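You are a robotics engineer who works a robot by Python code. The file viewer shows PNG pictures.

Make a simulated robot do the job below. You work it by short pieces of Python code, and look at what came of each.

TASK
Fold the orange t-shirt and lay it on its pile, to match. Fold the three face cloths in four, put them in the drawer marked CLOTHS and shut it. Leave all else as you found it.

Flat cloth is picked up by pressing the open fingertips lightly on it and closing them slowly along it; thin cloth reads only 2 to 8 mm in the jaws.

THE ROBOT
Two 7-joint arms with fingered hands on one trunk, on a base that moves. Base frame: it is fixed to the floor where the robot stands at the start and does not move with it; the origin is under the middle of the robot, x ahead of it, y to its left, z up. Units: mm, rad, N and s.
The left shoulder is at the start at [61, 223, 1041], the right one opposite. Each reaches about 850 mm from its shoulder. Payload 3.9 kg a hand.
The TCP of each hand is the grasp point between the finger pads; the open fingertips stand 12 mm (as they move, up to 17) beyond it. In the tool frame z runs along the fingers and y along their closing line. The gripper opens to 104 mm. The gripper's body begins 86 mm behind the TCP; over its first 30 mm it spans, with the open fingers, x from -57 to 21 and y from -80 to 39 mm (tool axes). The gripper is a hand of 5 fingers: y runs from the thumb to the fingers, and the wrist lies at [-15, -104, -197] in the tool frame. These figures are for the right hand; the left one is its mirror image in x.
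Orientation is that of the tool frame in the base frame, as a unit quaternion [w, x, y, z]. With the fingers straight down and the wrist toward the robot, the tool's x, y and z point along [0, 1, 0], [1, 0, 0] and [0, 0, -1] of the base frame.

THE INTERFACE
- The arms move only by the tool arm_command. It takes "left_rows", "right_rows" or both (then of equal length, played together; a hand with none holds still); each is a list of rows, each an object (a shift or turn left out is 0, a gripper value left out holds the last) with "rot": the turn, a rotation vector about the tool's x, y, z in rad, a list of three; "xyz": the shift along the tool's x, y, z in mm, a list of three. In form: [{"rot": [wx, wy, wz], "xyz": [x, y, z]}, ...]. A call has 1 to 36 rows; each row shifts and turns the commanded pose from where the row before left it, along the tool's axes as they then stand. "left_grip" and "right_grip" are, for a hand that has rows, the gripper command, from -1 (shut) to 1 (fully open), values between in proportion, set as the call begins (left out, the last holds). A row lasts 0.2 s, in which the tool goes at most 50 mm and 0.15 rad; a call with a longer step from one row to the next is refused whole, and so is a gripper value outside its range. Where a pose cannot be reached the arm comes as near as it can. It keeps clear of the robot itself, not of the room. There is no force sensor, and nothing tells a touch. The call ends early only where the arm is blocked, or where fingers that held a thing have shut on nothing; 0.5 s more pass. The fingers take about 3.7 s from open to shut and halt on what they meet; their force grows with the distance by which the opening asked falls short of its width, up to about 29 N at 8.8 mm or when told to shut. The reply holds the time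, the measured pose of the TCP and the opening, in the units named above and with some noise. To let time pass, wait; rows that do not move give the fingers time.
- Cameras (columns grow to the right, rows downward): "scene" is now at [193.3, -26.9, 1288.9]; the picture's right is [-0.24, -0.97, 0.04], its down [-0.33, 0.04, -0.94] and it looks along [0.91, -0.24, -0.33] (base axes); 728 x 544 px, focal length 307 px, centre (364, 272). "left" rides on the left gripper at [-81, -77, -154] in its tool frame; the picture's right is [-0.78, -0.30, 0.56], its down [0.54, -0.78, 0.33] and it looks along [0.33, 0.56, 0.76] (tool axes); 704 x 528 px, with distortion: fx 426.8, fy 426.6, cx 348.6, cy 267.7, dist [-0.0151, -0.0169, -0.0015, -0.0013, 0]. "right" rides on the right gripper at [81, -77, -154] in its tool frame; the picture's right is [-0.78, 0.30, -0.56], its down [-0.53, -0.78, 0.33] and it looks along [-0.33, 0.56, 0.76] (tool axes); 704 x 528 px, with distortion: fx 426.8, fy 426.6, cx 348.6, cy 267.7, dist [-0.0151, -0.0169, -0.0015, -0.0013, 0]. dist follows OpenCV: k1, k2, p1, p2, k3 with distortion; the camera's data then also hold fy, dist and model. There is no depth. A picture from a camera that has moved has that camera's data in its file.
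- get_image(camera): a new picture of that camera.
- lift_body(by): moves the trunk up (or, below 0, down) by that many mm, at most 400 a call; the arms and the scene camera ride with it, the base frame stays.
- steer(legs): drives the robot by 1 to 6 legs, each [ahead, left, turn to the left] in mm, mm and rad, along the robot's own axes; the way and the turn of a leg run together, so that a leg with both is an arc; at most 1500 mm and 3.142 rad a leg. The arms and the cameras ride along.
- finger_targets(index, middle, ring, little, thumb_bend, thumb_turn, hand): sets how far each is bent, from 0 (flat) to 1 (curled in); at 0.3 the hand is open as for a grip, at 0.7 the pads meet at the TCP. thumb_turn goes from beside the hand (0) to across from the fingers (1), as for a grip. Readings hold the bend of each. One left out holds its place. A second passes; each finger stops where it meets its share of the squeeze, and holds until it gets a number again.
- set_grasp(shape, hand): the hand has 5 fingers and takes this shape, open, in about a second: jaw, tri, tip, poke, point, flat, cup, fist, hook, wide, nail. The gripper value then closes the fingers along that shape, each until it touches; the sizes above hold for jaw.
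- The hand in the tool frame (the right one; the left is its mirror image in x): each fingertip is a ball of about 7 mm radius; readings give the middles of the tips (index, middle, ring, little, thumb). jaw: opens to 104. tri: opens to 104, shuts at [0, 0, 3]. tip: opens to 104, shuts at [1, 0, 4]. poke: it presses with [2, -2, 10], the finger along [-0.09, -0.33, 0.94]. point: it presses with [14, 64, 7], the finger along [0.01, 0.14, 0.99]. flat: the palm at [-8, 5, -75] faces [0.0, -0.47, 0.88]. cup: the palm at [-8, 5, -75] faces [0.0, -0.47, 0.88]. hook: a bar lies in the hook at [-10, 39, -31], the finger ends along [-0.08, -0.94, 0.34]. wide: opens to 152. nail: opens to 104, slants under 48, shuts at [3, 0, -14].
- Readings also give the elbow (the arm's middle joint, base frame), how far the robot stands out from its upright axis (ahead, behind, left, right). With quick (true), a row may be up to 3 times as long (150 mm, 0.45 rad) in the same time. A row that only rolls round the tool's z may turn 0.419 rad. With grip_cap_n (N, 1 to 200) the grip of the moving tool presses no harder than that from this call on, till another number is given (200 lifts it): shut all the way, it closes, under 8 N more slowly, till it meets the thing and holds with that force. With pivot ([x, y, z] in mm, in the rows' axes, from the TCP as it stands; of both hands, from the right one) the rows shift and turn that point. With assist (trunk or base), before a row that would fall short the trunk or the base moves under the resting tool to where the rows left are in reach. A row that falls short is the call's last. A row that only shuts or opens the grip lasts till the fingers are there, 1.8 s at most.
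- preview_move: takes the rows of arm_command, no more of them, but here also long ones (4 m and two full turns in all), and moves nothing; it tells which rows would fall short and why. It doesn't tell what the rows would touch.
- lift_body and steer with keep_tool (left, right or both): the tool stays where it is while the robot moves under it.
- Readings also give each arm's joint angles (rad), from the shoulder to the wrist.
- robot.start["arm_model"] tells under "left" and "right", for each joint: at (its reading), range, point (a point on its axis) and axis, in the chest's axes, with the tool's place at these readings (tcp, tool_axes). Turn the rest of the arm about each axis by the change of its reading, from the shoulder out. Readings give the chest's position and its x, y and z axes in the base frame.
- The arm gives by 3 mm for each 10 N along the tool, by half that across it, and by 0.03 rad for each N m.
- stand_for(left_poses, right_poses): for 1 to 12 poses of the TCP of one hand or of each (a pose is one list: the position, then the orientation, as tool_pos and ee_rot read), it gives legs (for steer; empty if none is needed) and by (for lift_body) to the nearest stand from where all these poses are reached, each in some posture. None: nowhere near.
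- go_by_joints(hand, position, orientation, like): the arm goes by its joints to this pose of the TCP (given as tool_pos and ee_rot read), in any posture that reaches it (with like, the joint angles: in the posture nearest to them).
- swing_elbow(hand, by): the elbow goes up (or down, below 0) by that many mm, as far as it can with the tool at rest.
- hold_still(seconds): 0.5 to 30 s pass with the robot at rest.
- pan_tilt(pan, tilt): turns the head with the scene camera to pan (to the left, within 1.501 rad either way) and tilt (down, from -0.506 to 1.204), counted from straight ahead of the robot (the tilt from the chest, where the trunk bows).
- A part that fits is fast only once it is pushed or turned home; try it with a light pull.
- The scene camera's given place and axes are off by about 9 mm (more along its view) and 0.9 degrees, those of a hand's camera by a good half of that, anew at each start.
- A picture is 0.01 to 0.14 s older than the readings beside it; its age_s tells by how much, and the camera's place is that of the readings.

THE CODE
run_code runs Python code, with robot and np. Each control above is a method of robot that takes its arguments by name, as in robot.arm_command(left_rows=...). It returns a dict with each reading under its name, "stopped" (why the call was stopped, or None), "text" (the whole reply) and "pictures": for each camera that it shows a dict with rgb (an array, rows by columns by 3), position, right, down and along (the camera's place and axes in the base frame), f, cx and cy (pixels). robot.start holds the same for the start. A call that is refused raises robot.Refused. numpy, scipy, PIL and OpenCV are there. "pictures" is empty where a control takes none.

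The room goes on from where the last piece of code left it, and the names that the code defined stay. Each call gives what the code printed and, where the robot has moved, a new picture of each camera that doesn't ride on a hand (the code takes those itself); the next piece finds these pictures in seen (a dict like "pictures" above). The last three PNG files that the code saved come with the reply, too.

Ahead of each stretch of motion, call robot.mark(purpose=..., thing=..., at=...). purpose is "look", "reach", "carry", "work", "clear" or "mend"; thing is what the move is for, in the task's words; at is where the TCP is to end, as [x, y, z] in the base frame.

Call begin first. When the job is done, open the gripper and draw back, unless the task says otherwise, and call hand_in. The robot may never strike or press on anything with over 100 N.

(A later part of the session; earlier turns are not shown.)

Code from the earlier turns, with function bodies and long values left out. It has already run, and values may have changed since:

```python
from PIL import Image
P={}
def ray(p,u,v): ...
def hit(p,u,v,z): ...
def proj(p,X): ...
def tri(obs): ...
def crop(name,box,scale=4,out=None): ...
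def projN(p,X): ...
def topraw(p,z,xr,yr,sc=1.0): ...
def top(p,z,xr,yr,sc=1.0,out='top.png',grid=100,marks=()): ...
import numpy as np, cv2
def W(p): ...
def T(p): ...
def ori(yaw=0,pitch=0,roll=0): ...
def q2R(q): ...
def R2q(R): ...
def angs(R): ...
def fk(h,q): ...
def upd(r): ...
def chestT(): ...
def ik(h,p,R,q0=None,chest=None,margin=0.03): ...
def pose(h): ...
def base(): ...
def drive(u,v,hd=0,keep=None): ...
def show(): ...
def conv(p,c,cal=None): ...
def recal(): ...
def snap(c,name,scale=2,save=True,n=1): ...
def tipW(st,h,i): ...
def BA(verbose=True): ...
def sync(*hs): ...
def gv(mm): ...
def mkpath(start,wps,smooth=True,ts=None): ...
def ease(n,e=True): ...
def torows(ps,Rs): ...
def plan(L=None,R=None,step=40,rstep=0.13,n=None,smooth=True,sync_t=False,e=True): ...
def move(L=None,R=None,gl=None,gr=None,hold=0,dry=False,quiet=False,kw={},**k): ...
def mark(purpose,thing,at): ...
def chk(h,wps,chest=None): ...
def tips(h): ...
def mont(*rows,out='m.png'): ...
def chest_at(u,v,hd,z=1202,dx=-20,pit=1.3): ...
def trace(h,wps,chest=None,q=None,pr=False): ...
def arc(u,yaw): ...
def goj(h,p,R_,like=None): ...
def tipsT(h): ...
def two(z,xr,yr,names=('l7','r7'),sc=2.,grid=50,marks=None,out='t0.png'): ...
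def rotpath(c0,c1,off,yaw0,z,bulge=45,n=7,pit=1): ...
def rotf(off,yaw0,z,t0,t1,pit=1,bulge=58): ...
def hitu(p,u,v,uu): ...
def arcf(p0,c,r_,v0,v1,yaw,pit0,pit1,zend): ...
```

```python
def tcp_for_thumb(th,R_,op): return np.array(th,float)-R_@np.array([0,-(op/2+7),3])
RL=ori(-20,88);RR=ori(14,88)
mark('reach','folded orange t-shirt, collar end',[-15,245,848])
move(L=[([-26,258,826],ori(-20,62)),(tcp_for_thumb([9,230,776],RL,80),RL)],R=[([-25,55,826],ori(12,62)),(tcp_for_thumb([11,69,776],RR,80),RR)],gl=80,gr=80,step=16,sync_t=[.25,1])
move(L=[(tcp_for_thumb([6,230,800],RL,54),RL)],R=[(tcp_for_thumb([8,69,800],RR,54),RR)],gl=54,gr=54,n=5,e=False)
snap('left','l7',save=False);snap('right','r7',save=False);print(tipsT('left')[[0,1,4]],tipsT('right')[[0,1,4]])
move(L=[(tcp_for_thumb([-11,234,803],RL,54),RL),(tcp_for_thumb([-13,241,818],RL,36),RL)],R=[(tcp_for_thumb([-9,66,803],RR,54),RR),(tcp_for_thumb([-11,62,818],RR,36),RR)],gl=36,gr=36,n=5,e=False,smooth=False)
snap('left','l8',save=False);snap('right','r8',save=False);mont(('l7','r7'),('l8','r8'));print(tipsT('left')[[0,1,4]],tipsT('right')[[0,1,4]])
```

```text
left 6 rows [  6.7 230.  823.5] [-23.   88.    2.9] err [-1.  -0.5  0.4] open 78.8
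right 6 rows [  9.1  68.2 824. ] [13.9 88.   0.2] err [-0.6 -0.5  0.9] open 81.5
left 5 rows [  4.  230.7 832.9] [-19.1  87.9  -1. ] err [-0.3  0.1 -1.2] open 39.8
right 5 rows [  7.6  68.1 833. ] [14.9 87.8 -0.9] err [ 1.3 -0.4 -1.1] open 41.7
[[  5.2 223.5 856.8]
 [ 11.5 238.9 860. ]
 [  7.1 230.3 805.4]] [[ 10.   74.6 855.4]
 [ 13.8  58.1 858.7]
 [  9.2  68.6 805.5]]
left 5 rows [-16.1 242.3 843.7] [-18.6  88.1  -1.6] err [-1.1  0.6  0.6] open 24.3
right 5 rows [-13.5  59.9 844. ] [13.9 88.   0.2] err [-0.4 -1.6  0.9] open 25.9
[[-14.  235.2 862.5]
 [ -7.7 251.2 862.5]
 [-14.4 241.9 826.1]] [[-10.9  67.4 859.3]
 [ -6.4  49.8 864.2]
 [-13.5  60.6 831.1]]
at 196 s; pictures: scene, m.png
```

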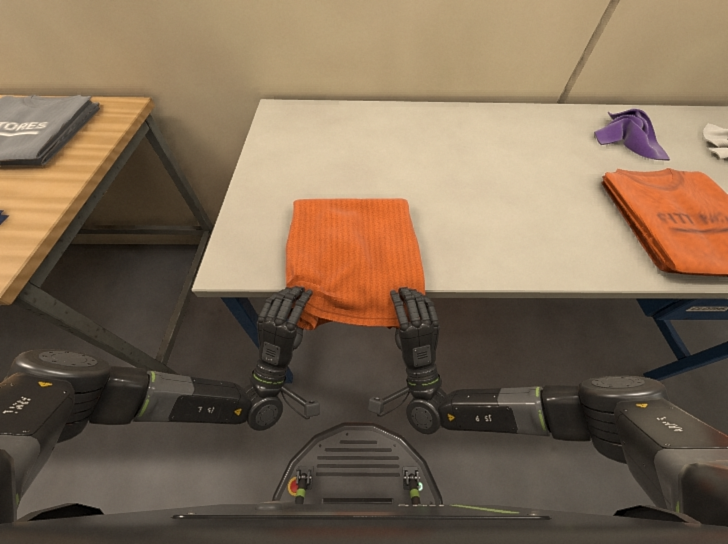

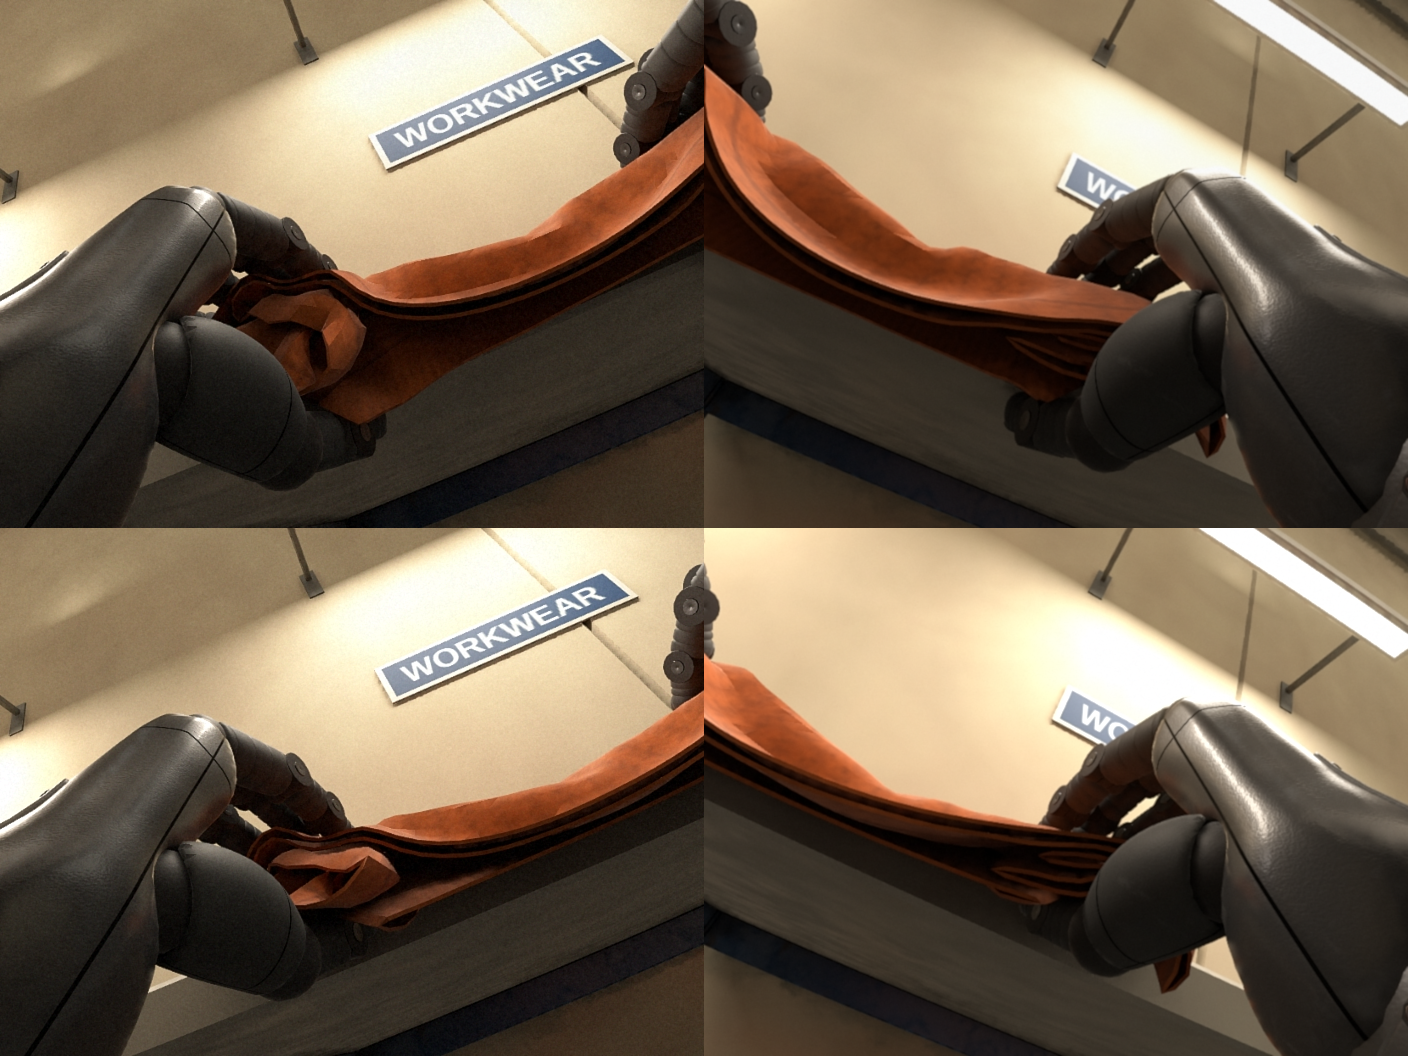

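```python
mark('carry','folded orange t-shirt to its pile',[335,-660,890])
move(L=[([-15,242,849],)],R=[([-13,61,849],)],gl=0,gr=0,n=4,e=False,hold=3)
print(tips('left').tolist(),tips('right').tolist())
move(L=[([-12,242,900],ori(-20,78)),([35,242,1010],ori(-20,58))],R=[([-10,61,900],ori(14,78)),([37,61,1010],ori(14,58))],step=24)
snap('left','l8',save=False);snap('right','r8',save=False);mont(('l8','r8'))
snap('scene','s9',n=1,save=False);crop('s9',(205,105,505,375),4,'c2.png')
```

```text
left 7 rows [-16.1 242.2 849.2] [-20.6  88.1   0.5] err [-1.1  0.2  0.2] open 10.9
right 7 rows [-13.5  60.1 850.1] [17.6 88.2 -3.6] err [-0.5 -0.9  1.1] open 5.1
[[-7.1, 13.8, 4.0], [12.4, 13.8, 4.3], [27.3, 11.0, 0.7], [42.7, 9.4, -12.2], [-1.5, -6.1, 0.2]] [[4.2, 10.8, 4.5], [-11.6, 11.9, 3.6], [-27.7, 8.1, 1.4], [-42.6, 6.6, -11.6], [1.6, -8.0, 0.6]]
left 10 rows [  34.4  242.7 1010.2] [-20.   58.   -0.1] err [-0.6  0.7  0.2] open 6.8
right 10 rows [  36.6   60.1 1011. ] [13.7 58.1  0.3] err [-0.4 -0.9  1. ] open 1.9
at 202 s; pictures: scene, m.png, c2.png
```

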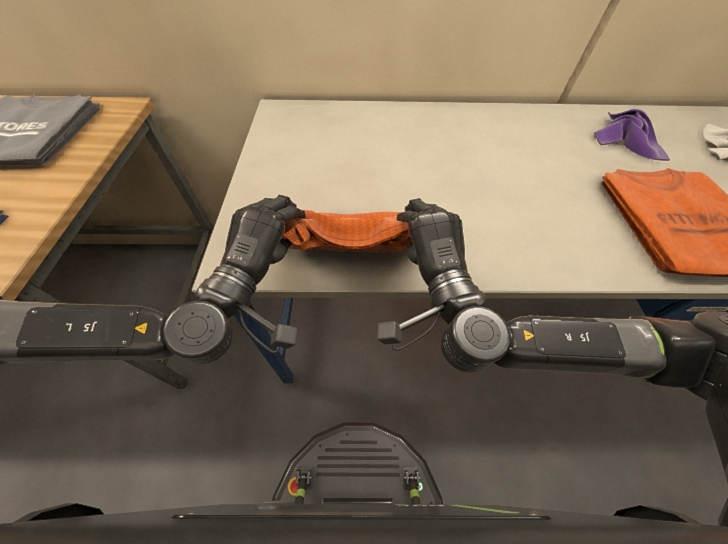

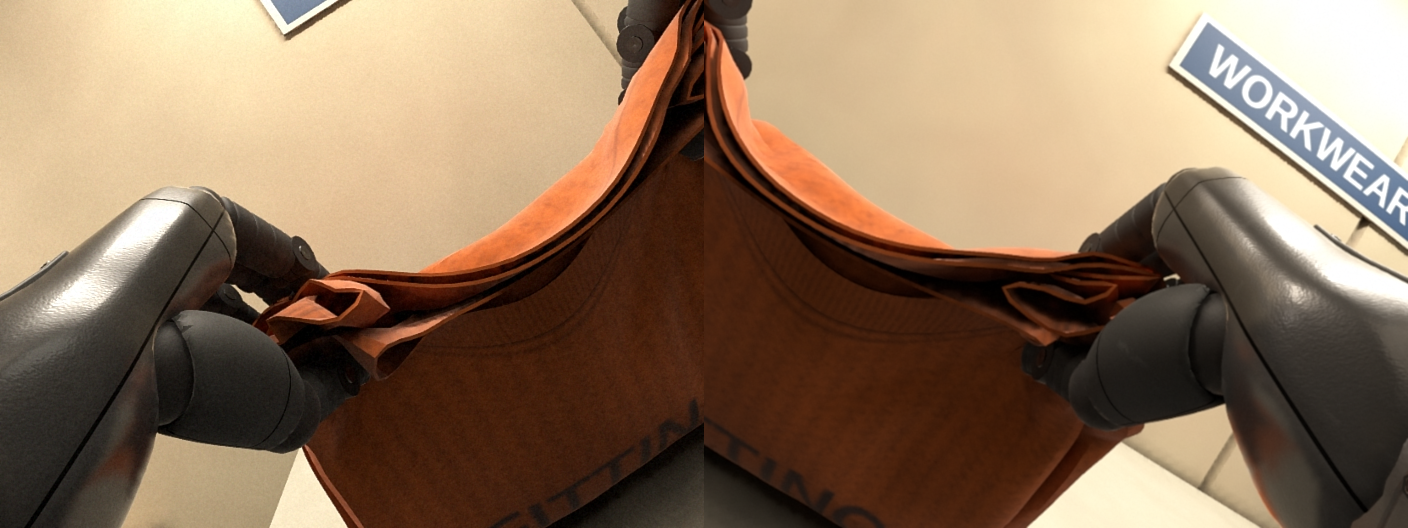

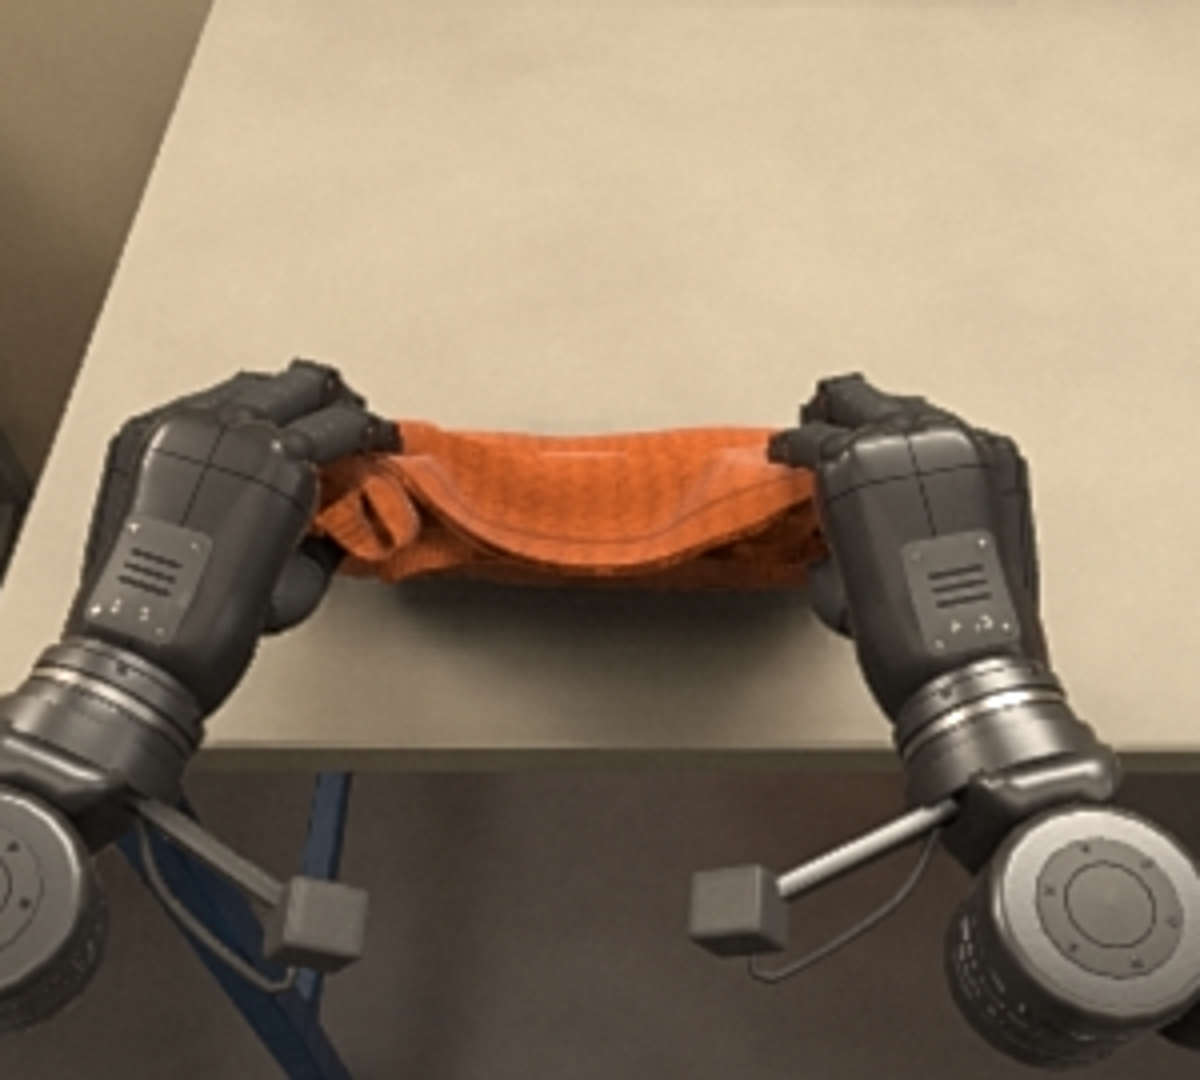

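```python
move(L=[([75,244,1120],ori(0,35,-20)),([40,246,1205],ori(0,15,-20))],R=[([77,59,1120],ori(0,35,16)),([42,57,1205],ori(0,15,18))],step=26,rstep=0.09)
r=drive(-350,-682); sync(); show()
snap('scene','s10',n=2)
snap('left','l8',save=False);snap('right','r8',save=False);mont(('l8','r8'))
```

```text
left 11 rows [  39.6  246.4 1205.1] [ -0.   15.2 -20.1] err [-0.4  0.4  0.1] open 4.5
right 11 rows [  41.5   55.5 1205.6] [-0.1 15.2 17.9] err [-0.5 -1.5  0.6] open 0.0
base [-356.6 -671.4    0.6] None
left [  96.9 -551.6 1204.7] [  0.7  15.2 -20.1] open 4.5 q [1.98, 0.94, -1.45, 2.2, 1.2, -1.23, 1.45] elb [-148.2 -193.7 1282. ]
right [ 101.4 -742.4 1206.1] [ 0.6 15.2 17.9] open 0.0 q [1.59, 0.68, -0.99, 2.15, 1.02, -1.6, 1.38] elb [  -68.9 -1085.6  1212. ]
base [-356.6 -671.4    0.6] chest [-375.5 -670.2 1202.1] pitch 1.3 trunk [-316.0, 75.0] t 211.9 None
at 213 s; pictures: scene, s10.png, m.png
```

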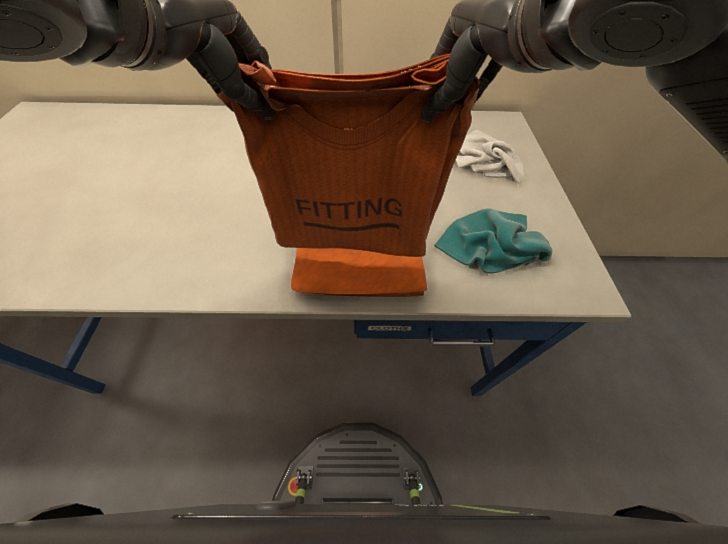

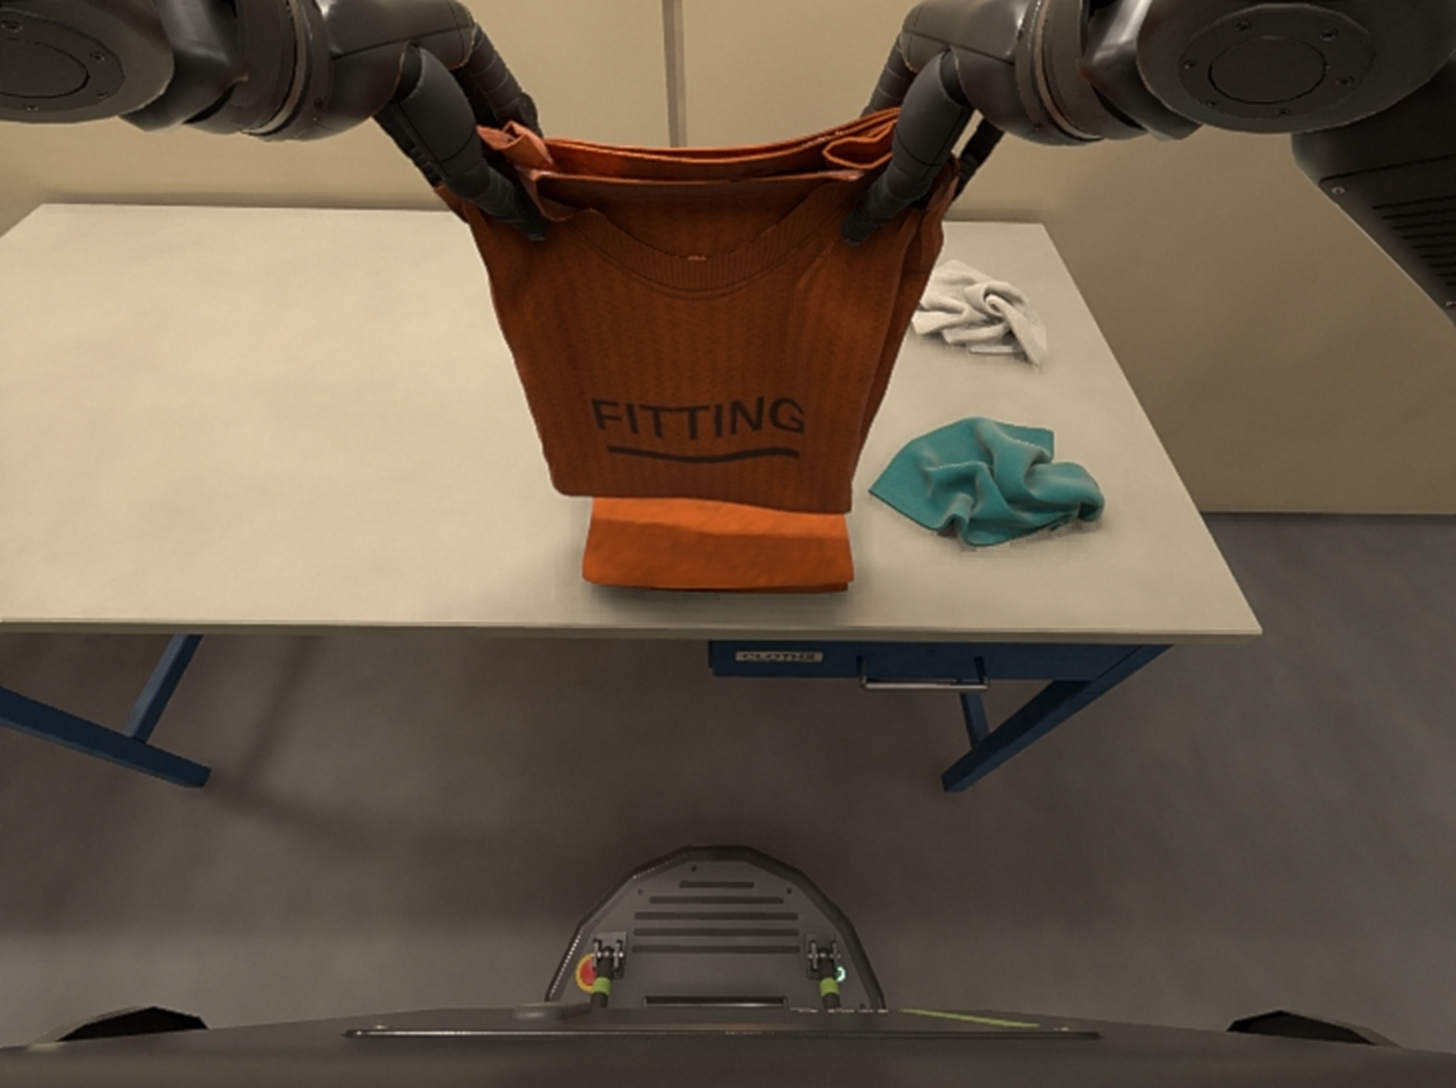

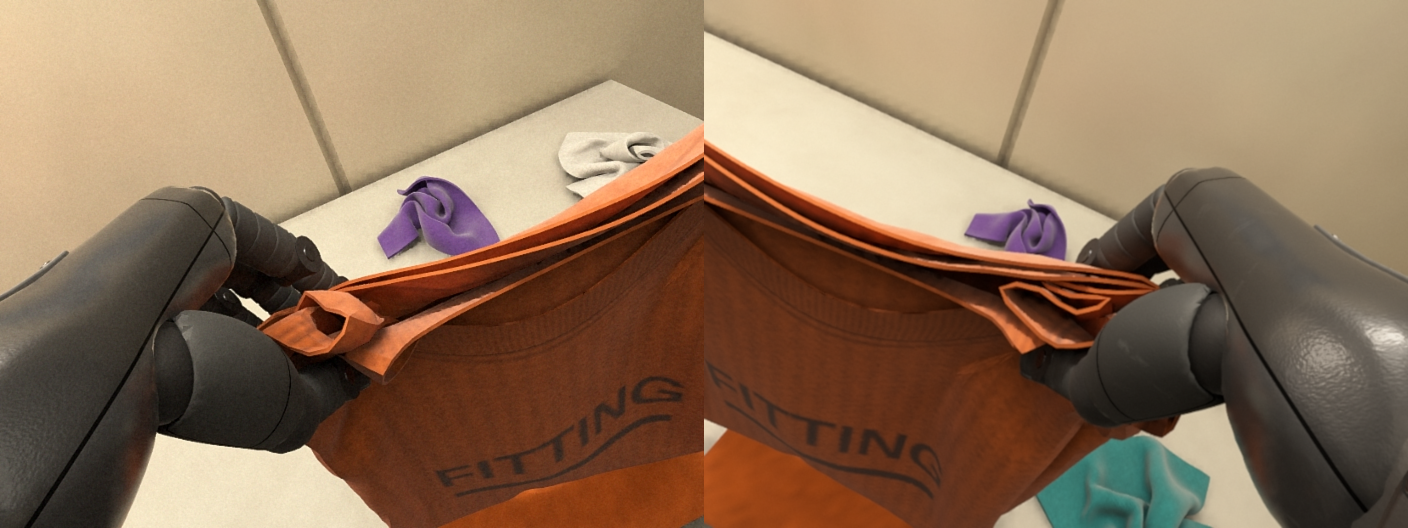

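```python
ims=[top(n,866,(-30,450),(-900,-450),1.2,None,50) for n in('s10','s6','s9')]
Image.fromarray(np.hstack(ims)).save('t0.png')
for uu in(80,95,110): print(hitu(P['s10'],277,246,uu),hitu(P['s10'],425,256,uu))
print(tri([(P['s10'],297,200),(P['l8'],436,472),(P['r8'],3,366)]))
print(tri([(P['s10'],399,228.5),(P['r8'],230,497),(P['l8'],672,425)]))
```

```text
[  80.  -517.7  965.3] [  80.  -784.5  944.8]
[  95.  -511.1  946.7] [  95.  -789.5  925.4]
[ 110.  -504.6  928.2] [ 110.  -794.6  905.9]
(array([  89.7, -567.1, 1063.8]), [1.3272799350481026, 1.7539432945492517, 2.0560430769213527])
(array([  83.4, -729. , 1012.7]), [0.5518423902906286, 2.253392412763224, 2.7612535698022533])
at 213 s; pictures: t0.png
```

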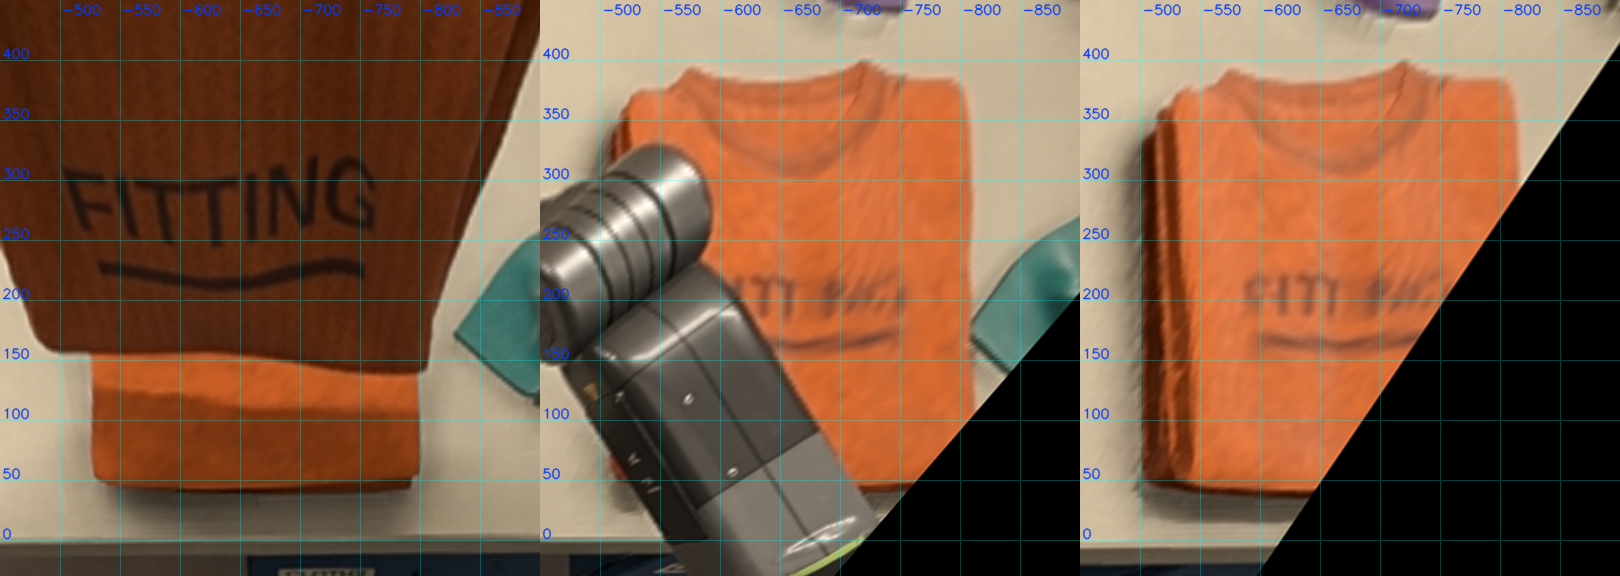

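```python
r=drive(-285,-668,keep='both'); sync()
move(L=[([42,-568,1200],ori(0,3,-20)),([42,-568,1165],ori(0,0,-20))],R=[([46,-758,1200],ori(0,3,18)),([46,-758,1165],ori(0,0,18))],step=16)
snap('scene','s11',n=1)
snap('left','l8',save=False);snap('right','r8',save=False);mont(('l8','r8'));show()
```

```text
base [-281.6 -666.    -0.2] None
left 10 rows [  42.8 -568.5 1164.9] [ -0.1   0.4 -20.2] err [ 0.8 -0.5 -0.1] open 4.0
right 10 rows [  46.1 -758.4 1164.8] [ 0.1  0.2 17.9] err [ 0.1 -0.4 -0.2] open 0.0
left [  42.8 -568.5 1164.9] [ -0.1   0.4 -20.2] open 4.0 q [2.02, 0.96, -1.36, 2.46, 1.5, -1.4, 1.69] elb [ -80.2 -189.4 1290. ]
right [  46.1 -758.4 1164.8] [ 0.1  0.2 17.9] open 0.0 q [1.69, 0.79, -1.0, 2.42, 1.42, -1.7, 1.68] elb [  -26.3 -1112.7  1235. ]
base [-281.6 -666.    -0.2] chest [-305.  -668.2 1201.8] pitch 1.3 trunk [-316.0, 75.0] t 217.4 None
at 218 s; pictures: scene, s11.png, m.png
```

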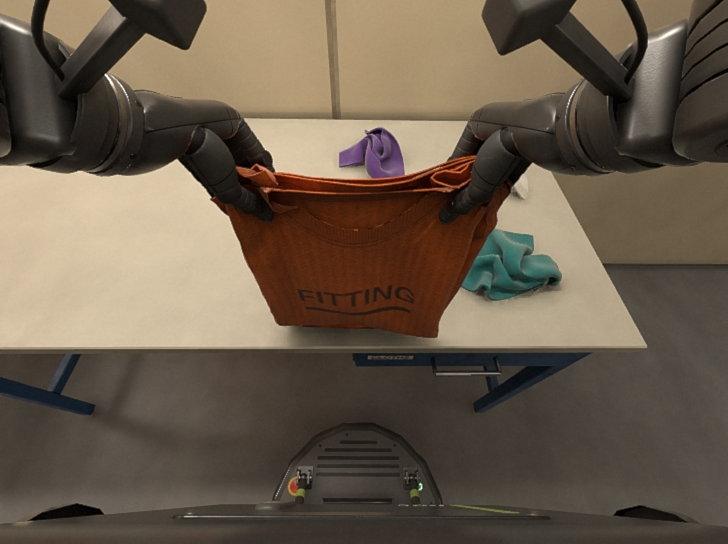

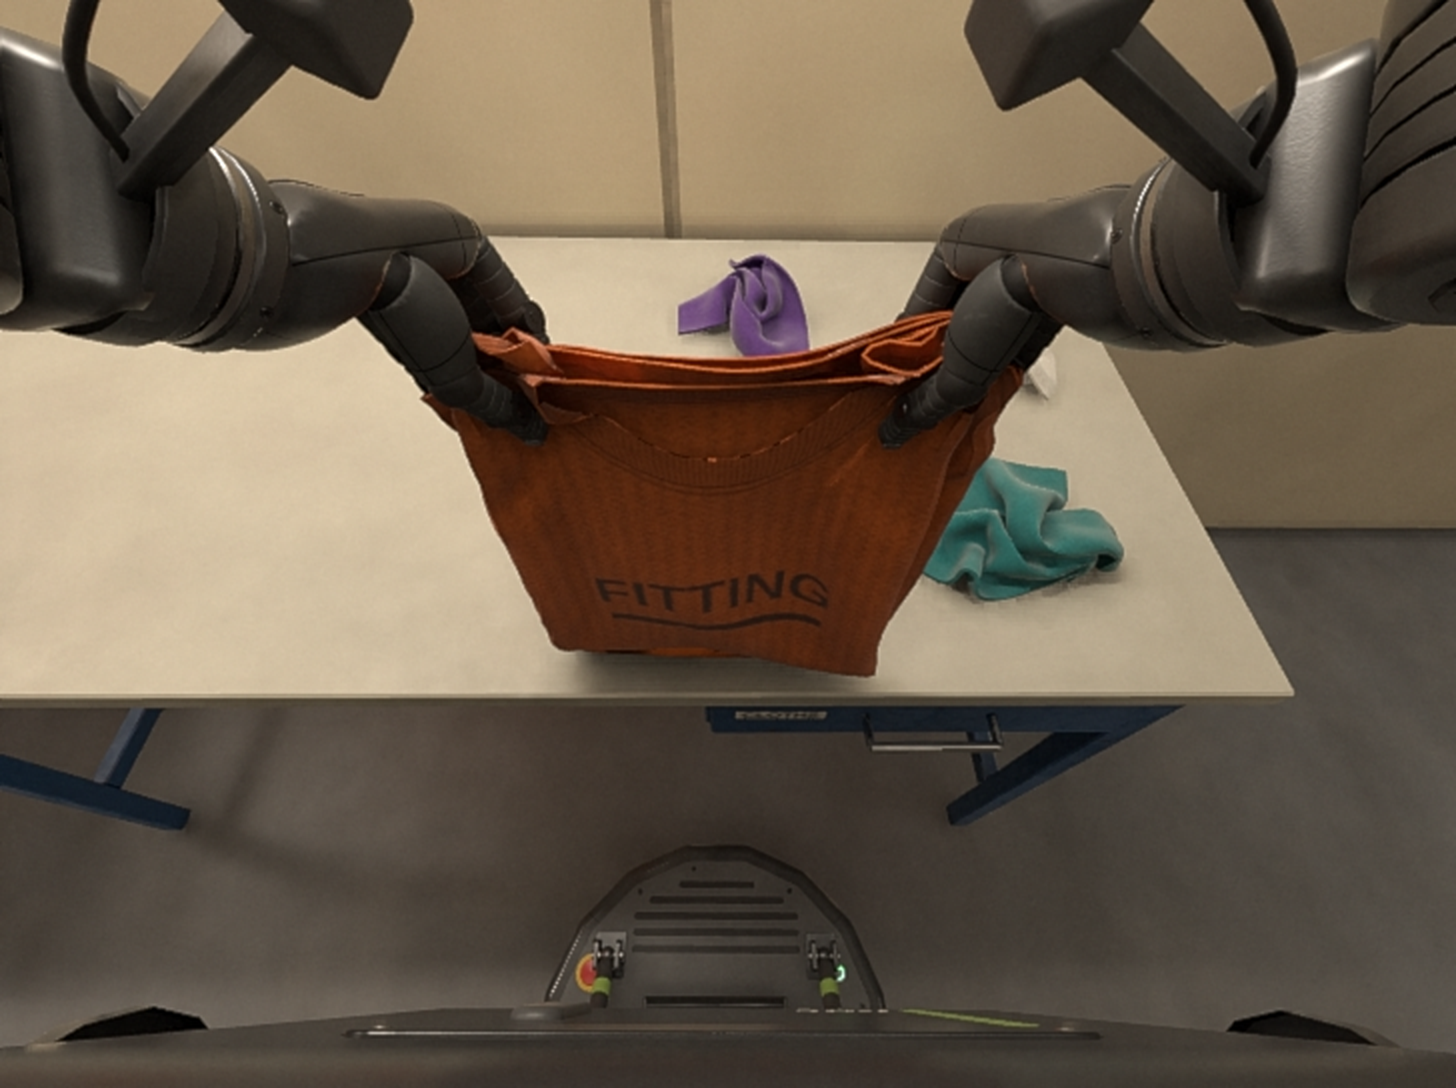

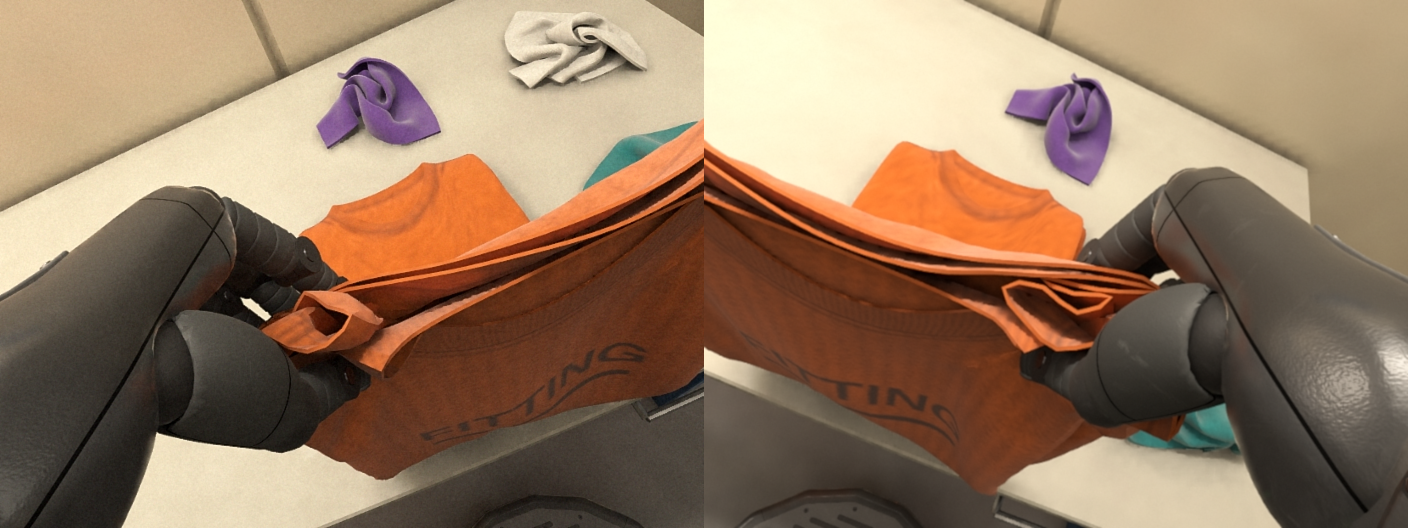

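```python
print('bl',tri([(P['s11'],279,324),(P['l8'],382,478)]))
print('br',tri([(P['s11'],436,337),(P['r8'],284,493)]))
print('pile collar L',tri([(P['l8'],332,206),(P['r8'],249,150)]))
print('pile collar R',tri([(P['l8'],422,163),(P['r8'],343,189)]))
print('pile corner R',tri([(P['l8'],473,154),(P['r8'],378,220)]))
print('pile corner L',tri([(P['l8'],297,238),(P['r8'],201,142)]))
print('purple corner',tri([(P['l8'],440,131),(P['r8'],384,185)]))
```

```text
bl (array([  25.3, -530.7,  913.5]), [1.7166944603022924, 1.716694460302209])
br (array([   1.2, -789.9,  923.3]), [1.9727251731318114, 1.9727251731316497])
pile collar L (array([ 396.5, -577.9,  863.3]), [1.0458773686886411, 1.0458773686885263])
pile collar R (array([ 401.1, -723.9,  866.8]), [0.4234842628176622, 0.42348426281762336])
pile corner R (array([ 364.4, -786.6,  880.7]), [1.3369947510461202, 1.3369947510462314])
pile corner L (array([ 381. , -511. ,  849.6]), [1.0720159075290838, 1.07201590752912])
purple corner (array([ 464.5, -780. ,  848.3]), [1.152391770966252, 1.1523917709663247])
at 218 s; pictures: none, as the robot has not moved
```

```python
move(L=[([56,-568,1143],ori(0,-2,-20)),([130,-568,1120],ori(0,-8,-20)),([215,-568,1065],ori(0,-14,-20))],R=[([70,-758,1143],ori(0,-2,18)),([140,-758,1120],ori(0,-8,18)),([220,-758,1065],ori(0,-14,18))],step=20)
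snap('scene','s11',n=1)
snap('left','l8',save=False);snap('right','r8',save=False);mont(('l8','r8'));top('s11',875,(-30,450),(-900,-450),1.6,'t0.png',50);
```

```text
left 13 rows [ 216.7 -568.8 1064.6] [  0.1 -13.8 -19.8] err [ 1.7 -0.8 -0.4] open 3.9
right 13 rows [ 220.7 -757.9 1063.8] [  0.1 -14.1  18.2] err [ 0.7  0.1 -1.2] open 0.0
at 221 s; pictures: scene, s11.png, m.png, t0.png
```

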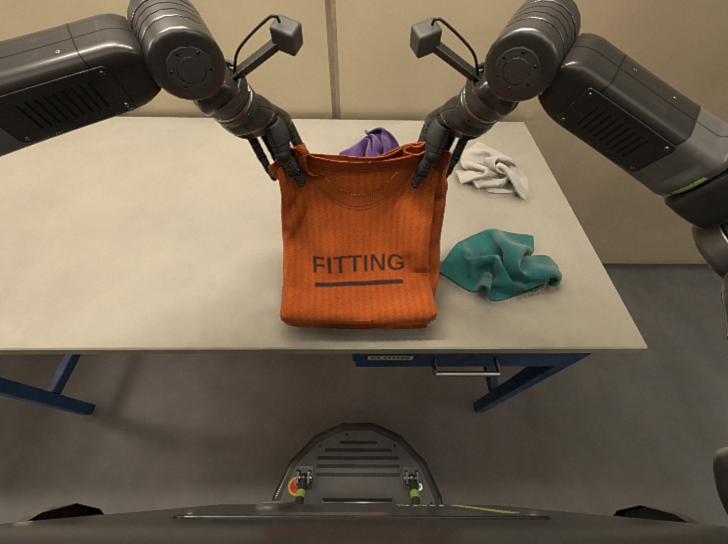

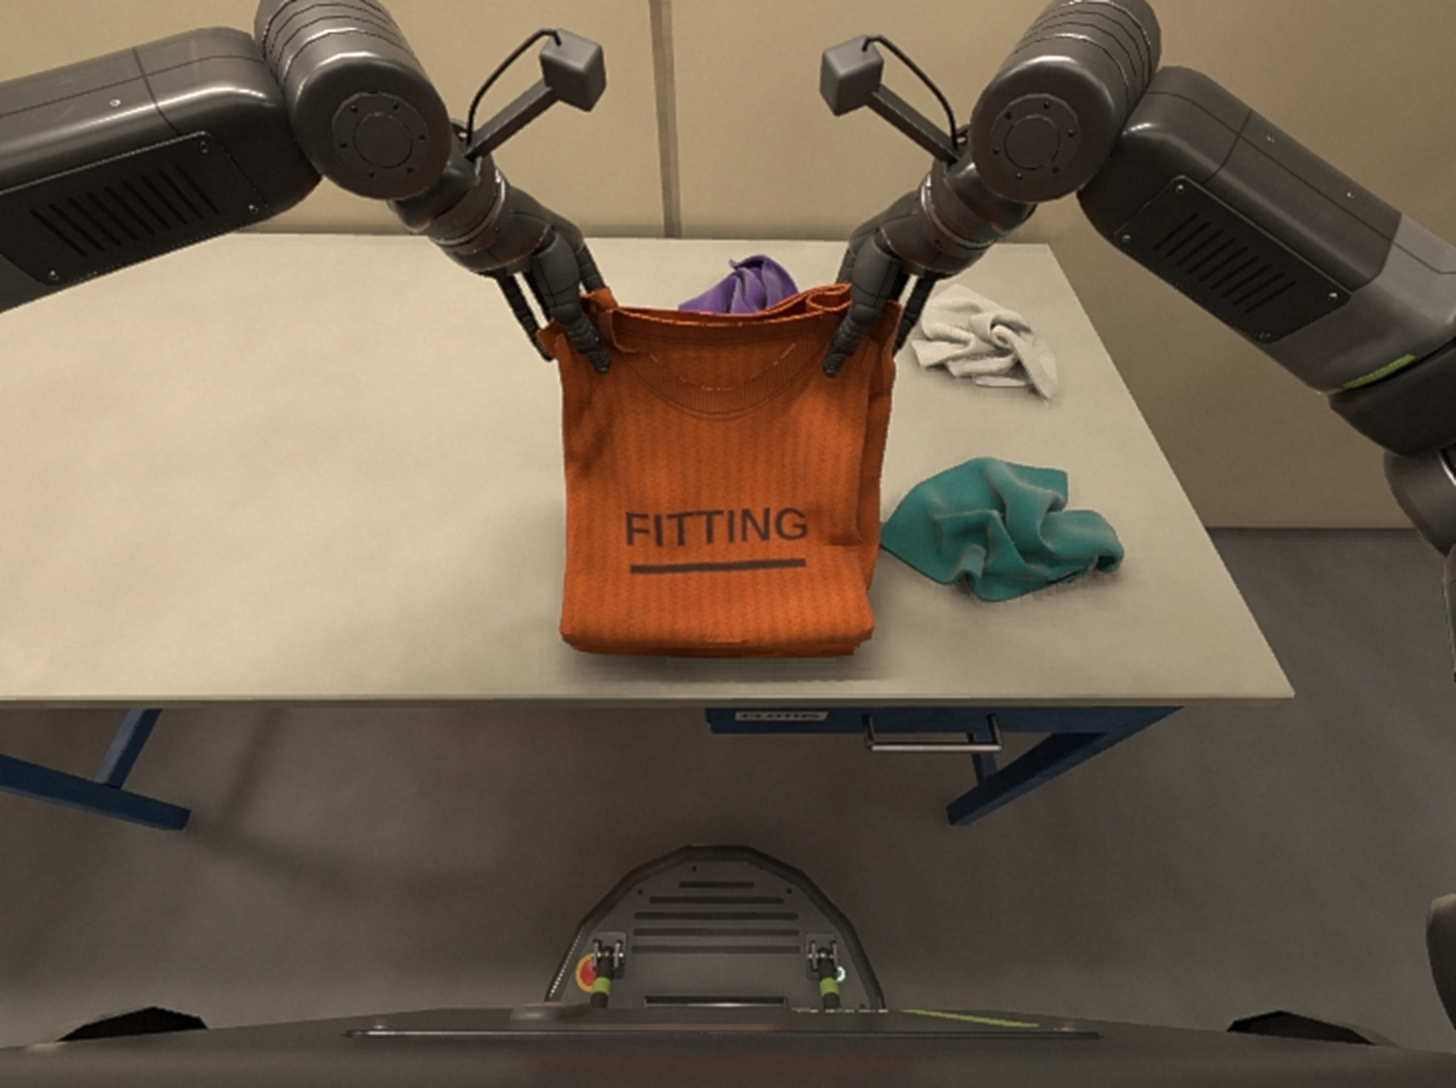

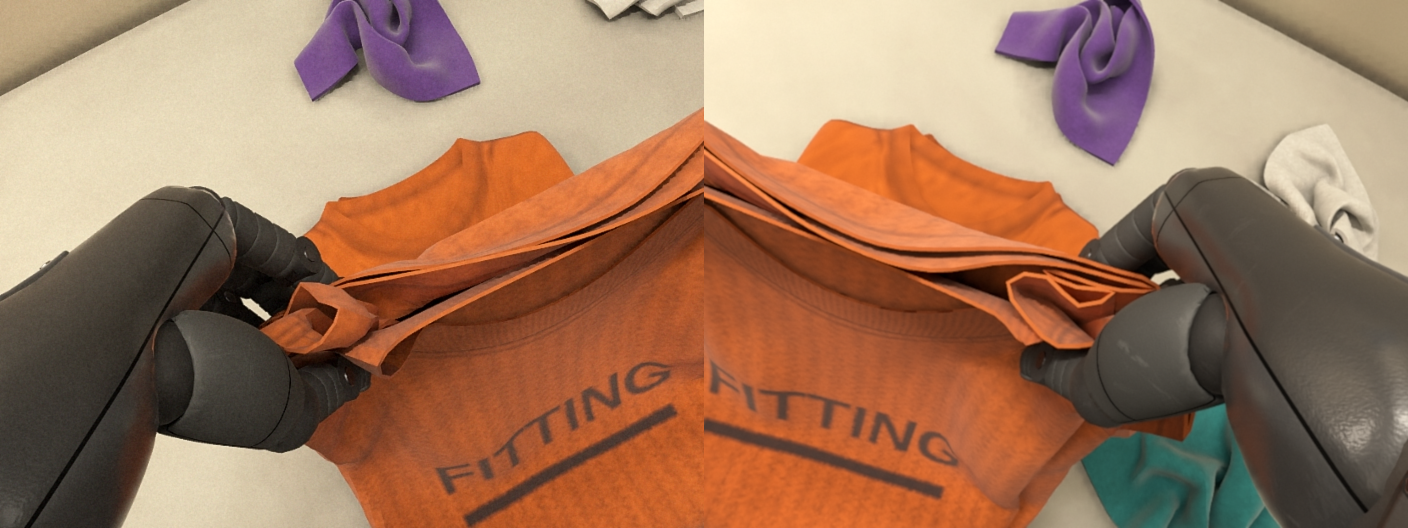

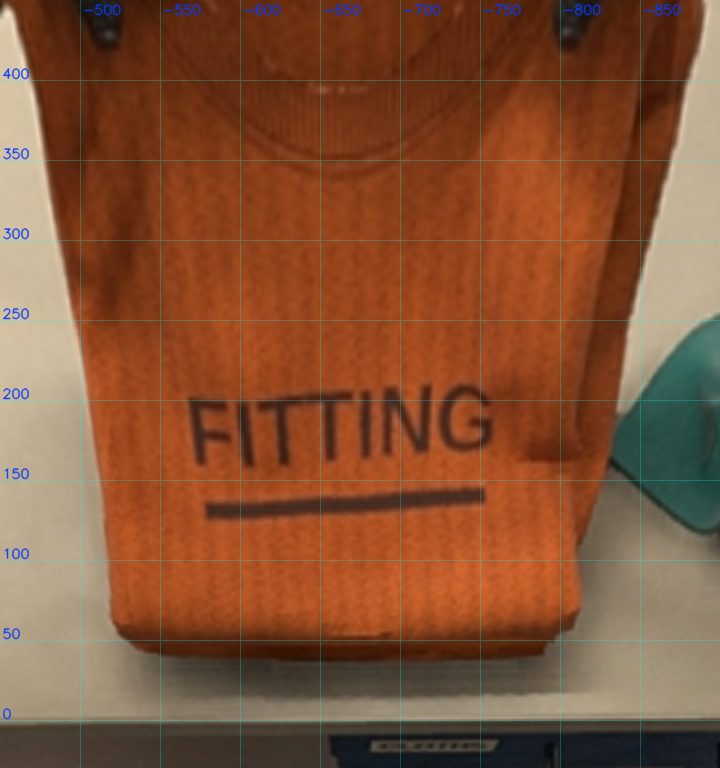

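```python
move(L=[([282,-568,985],ori(0,-22,-20)),([316,-568,925],ori(0,-27,-20)),([326,-568,899],ori(0,-29,-20))],R=[([284,-758,985],ori(0,-22,18)),([317,-758,925],ori(0,-27,18)),([326,-758,899],ori(0,-29,18))],step=20)
snap('scene','s11',n=1,save=False);top('s11',878,(-30,450),(-900,-450),1.6,'t0.png',50);
mark('clear','orange t-shirt on its pile',[385,-570,960])
move(L=[([330,-568,902],)],R=[([330,-758,902],)],gl=38,gr=38,n=6)
snap('left','l7',save=False);snap('right','r7',save=False)
move(L=[([360,-564,920],ori(0,-22,-20)),([395,-558,945],ori(0,-8,-16))],R=[([360,-762,920],ori(0,-22,18)),([395,-768,945],ori(0,-8,14))],step=14)
snap('left','l8',save=False);snap('right','r8',save=False);mont(('l7','r7'),('l8','r8'))
snap('scene','s11',n=1);
```

```text
left 12 rows [ 326.9 -568.8  901. ] [  0.1 -28.9 -20.2] err [ 0.9 -0.8  2. ] open 3.8
right 12 rows [ 326.1 -758.4  899.2] [  0.1 -29.1  18.1] err [ 0.1 -0.4  0.2] open 0.0
left 6 rows [ 331.5 -568.9  904.1] [  0.2 -28.8 -20. ] err [ 1.5 -0.9  2.1] open 37.6
right 6 rows [ 330.5 -758.2  903.1] [ -0.1 -28.9  17.8] err [ 0.5 -0.2  1.1] open 37.9
left 10 rows [ 397.  -558.1  944.5] [ -0.2  -8.1 -15.9] err [ 2.  -0.1 -0.5] open 38.4
right 10 rows [ 395.5 -768.1  944.3] [-0.1 -8.2 14.1] err [ 0.5 -0.1 -0.7] open 38.2
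at 230 s; pictures: scene, t0.png, m.png, s11.png
```

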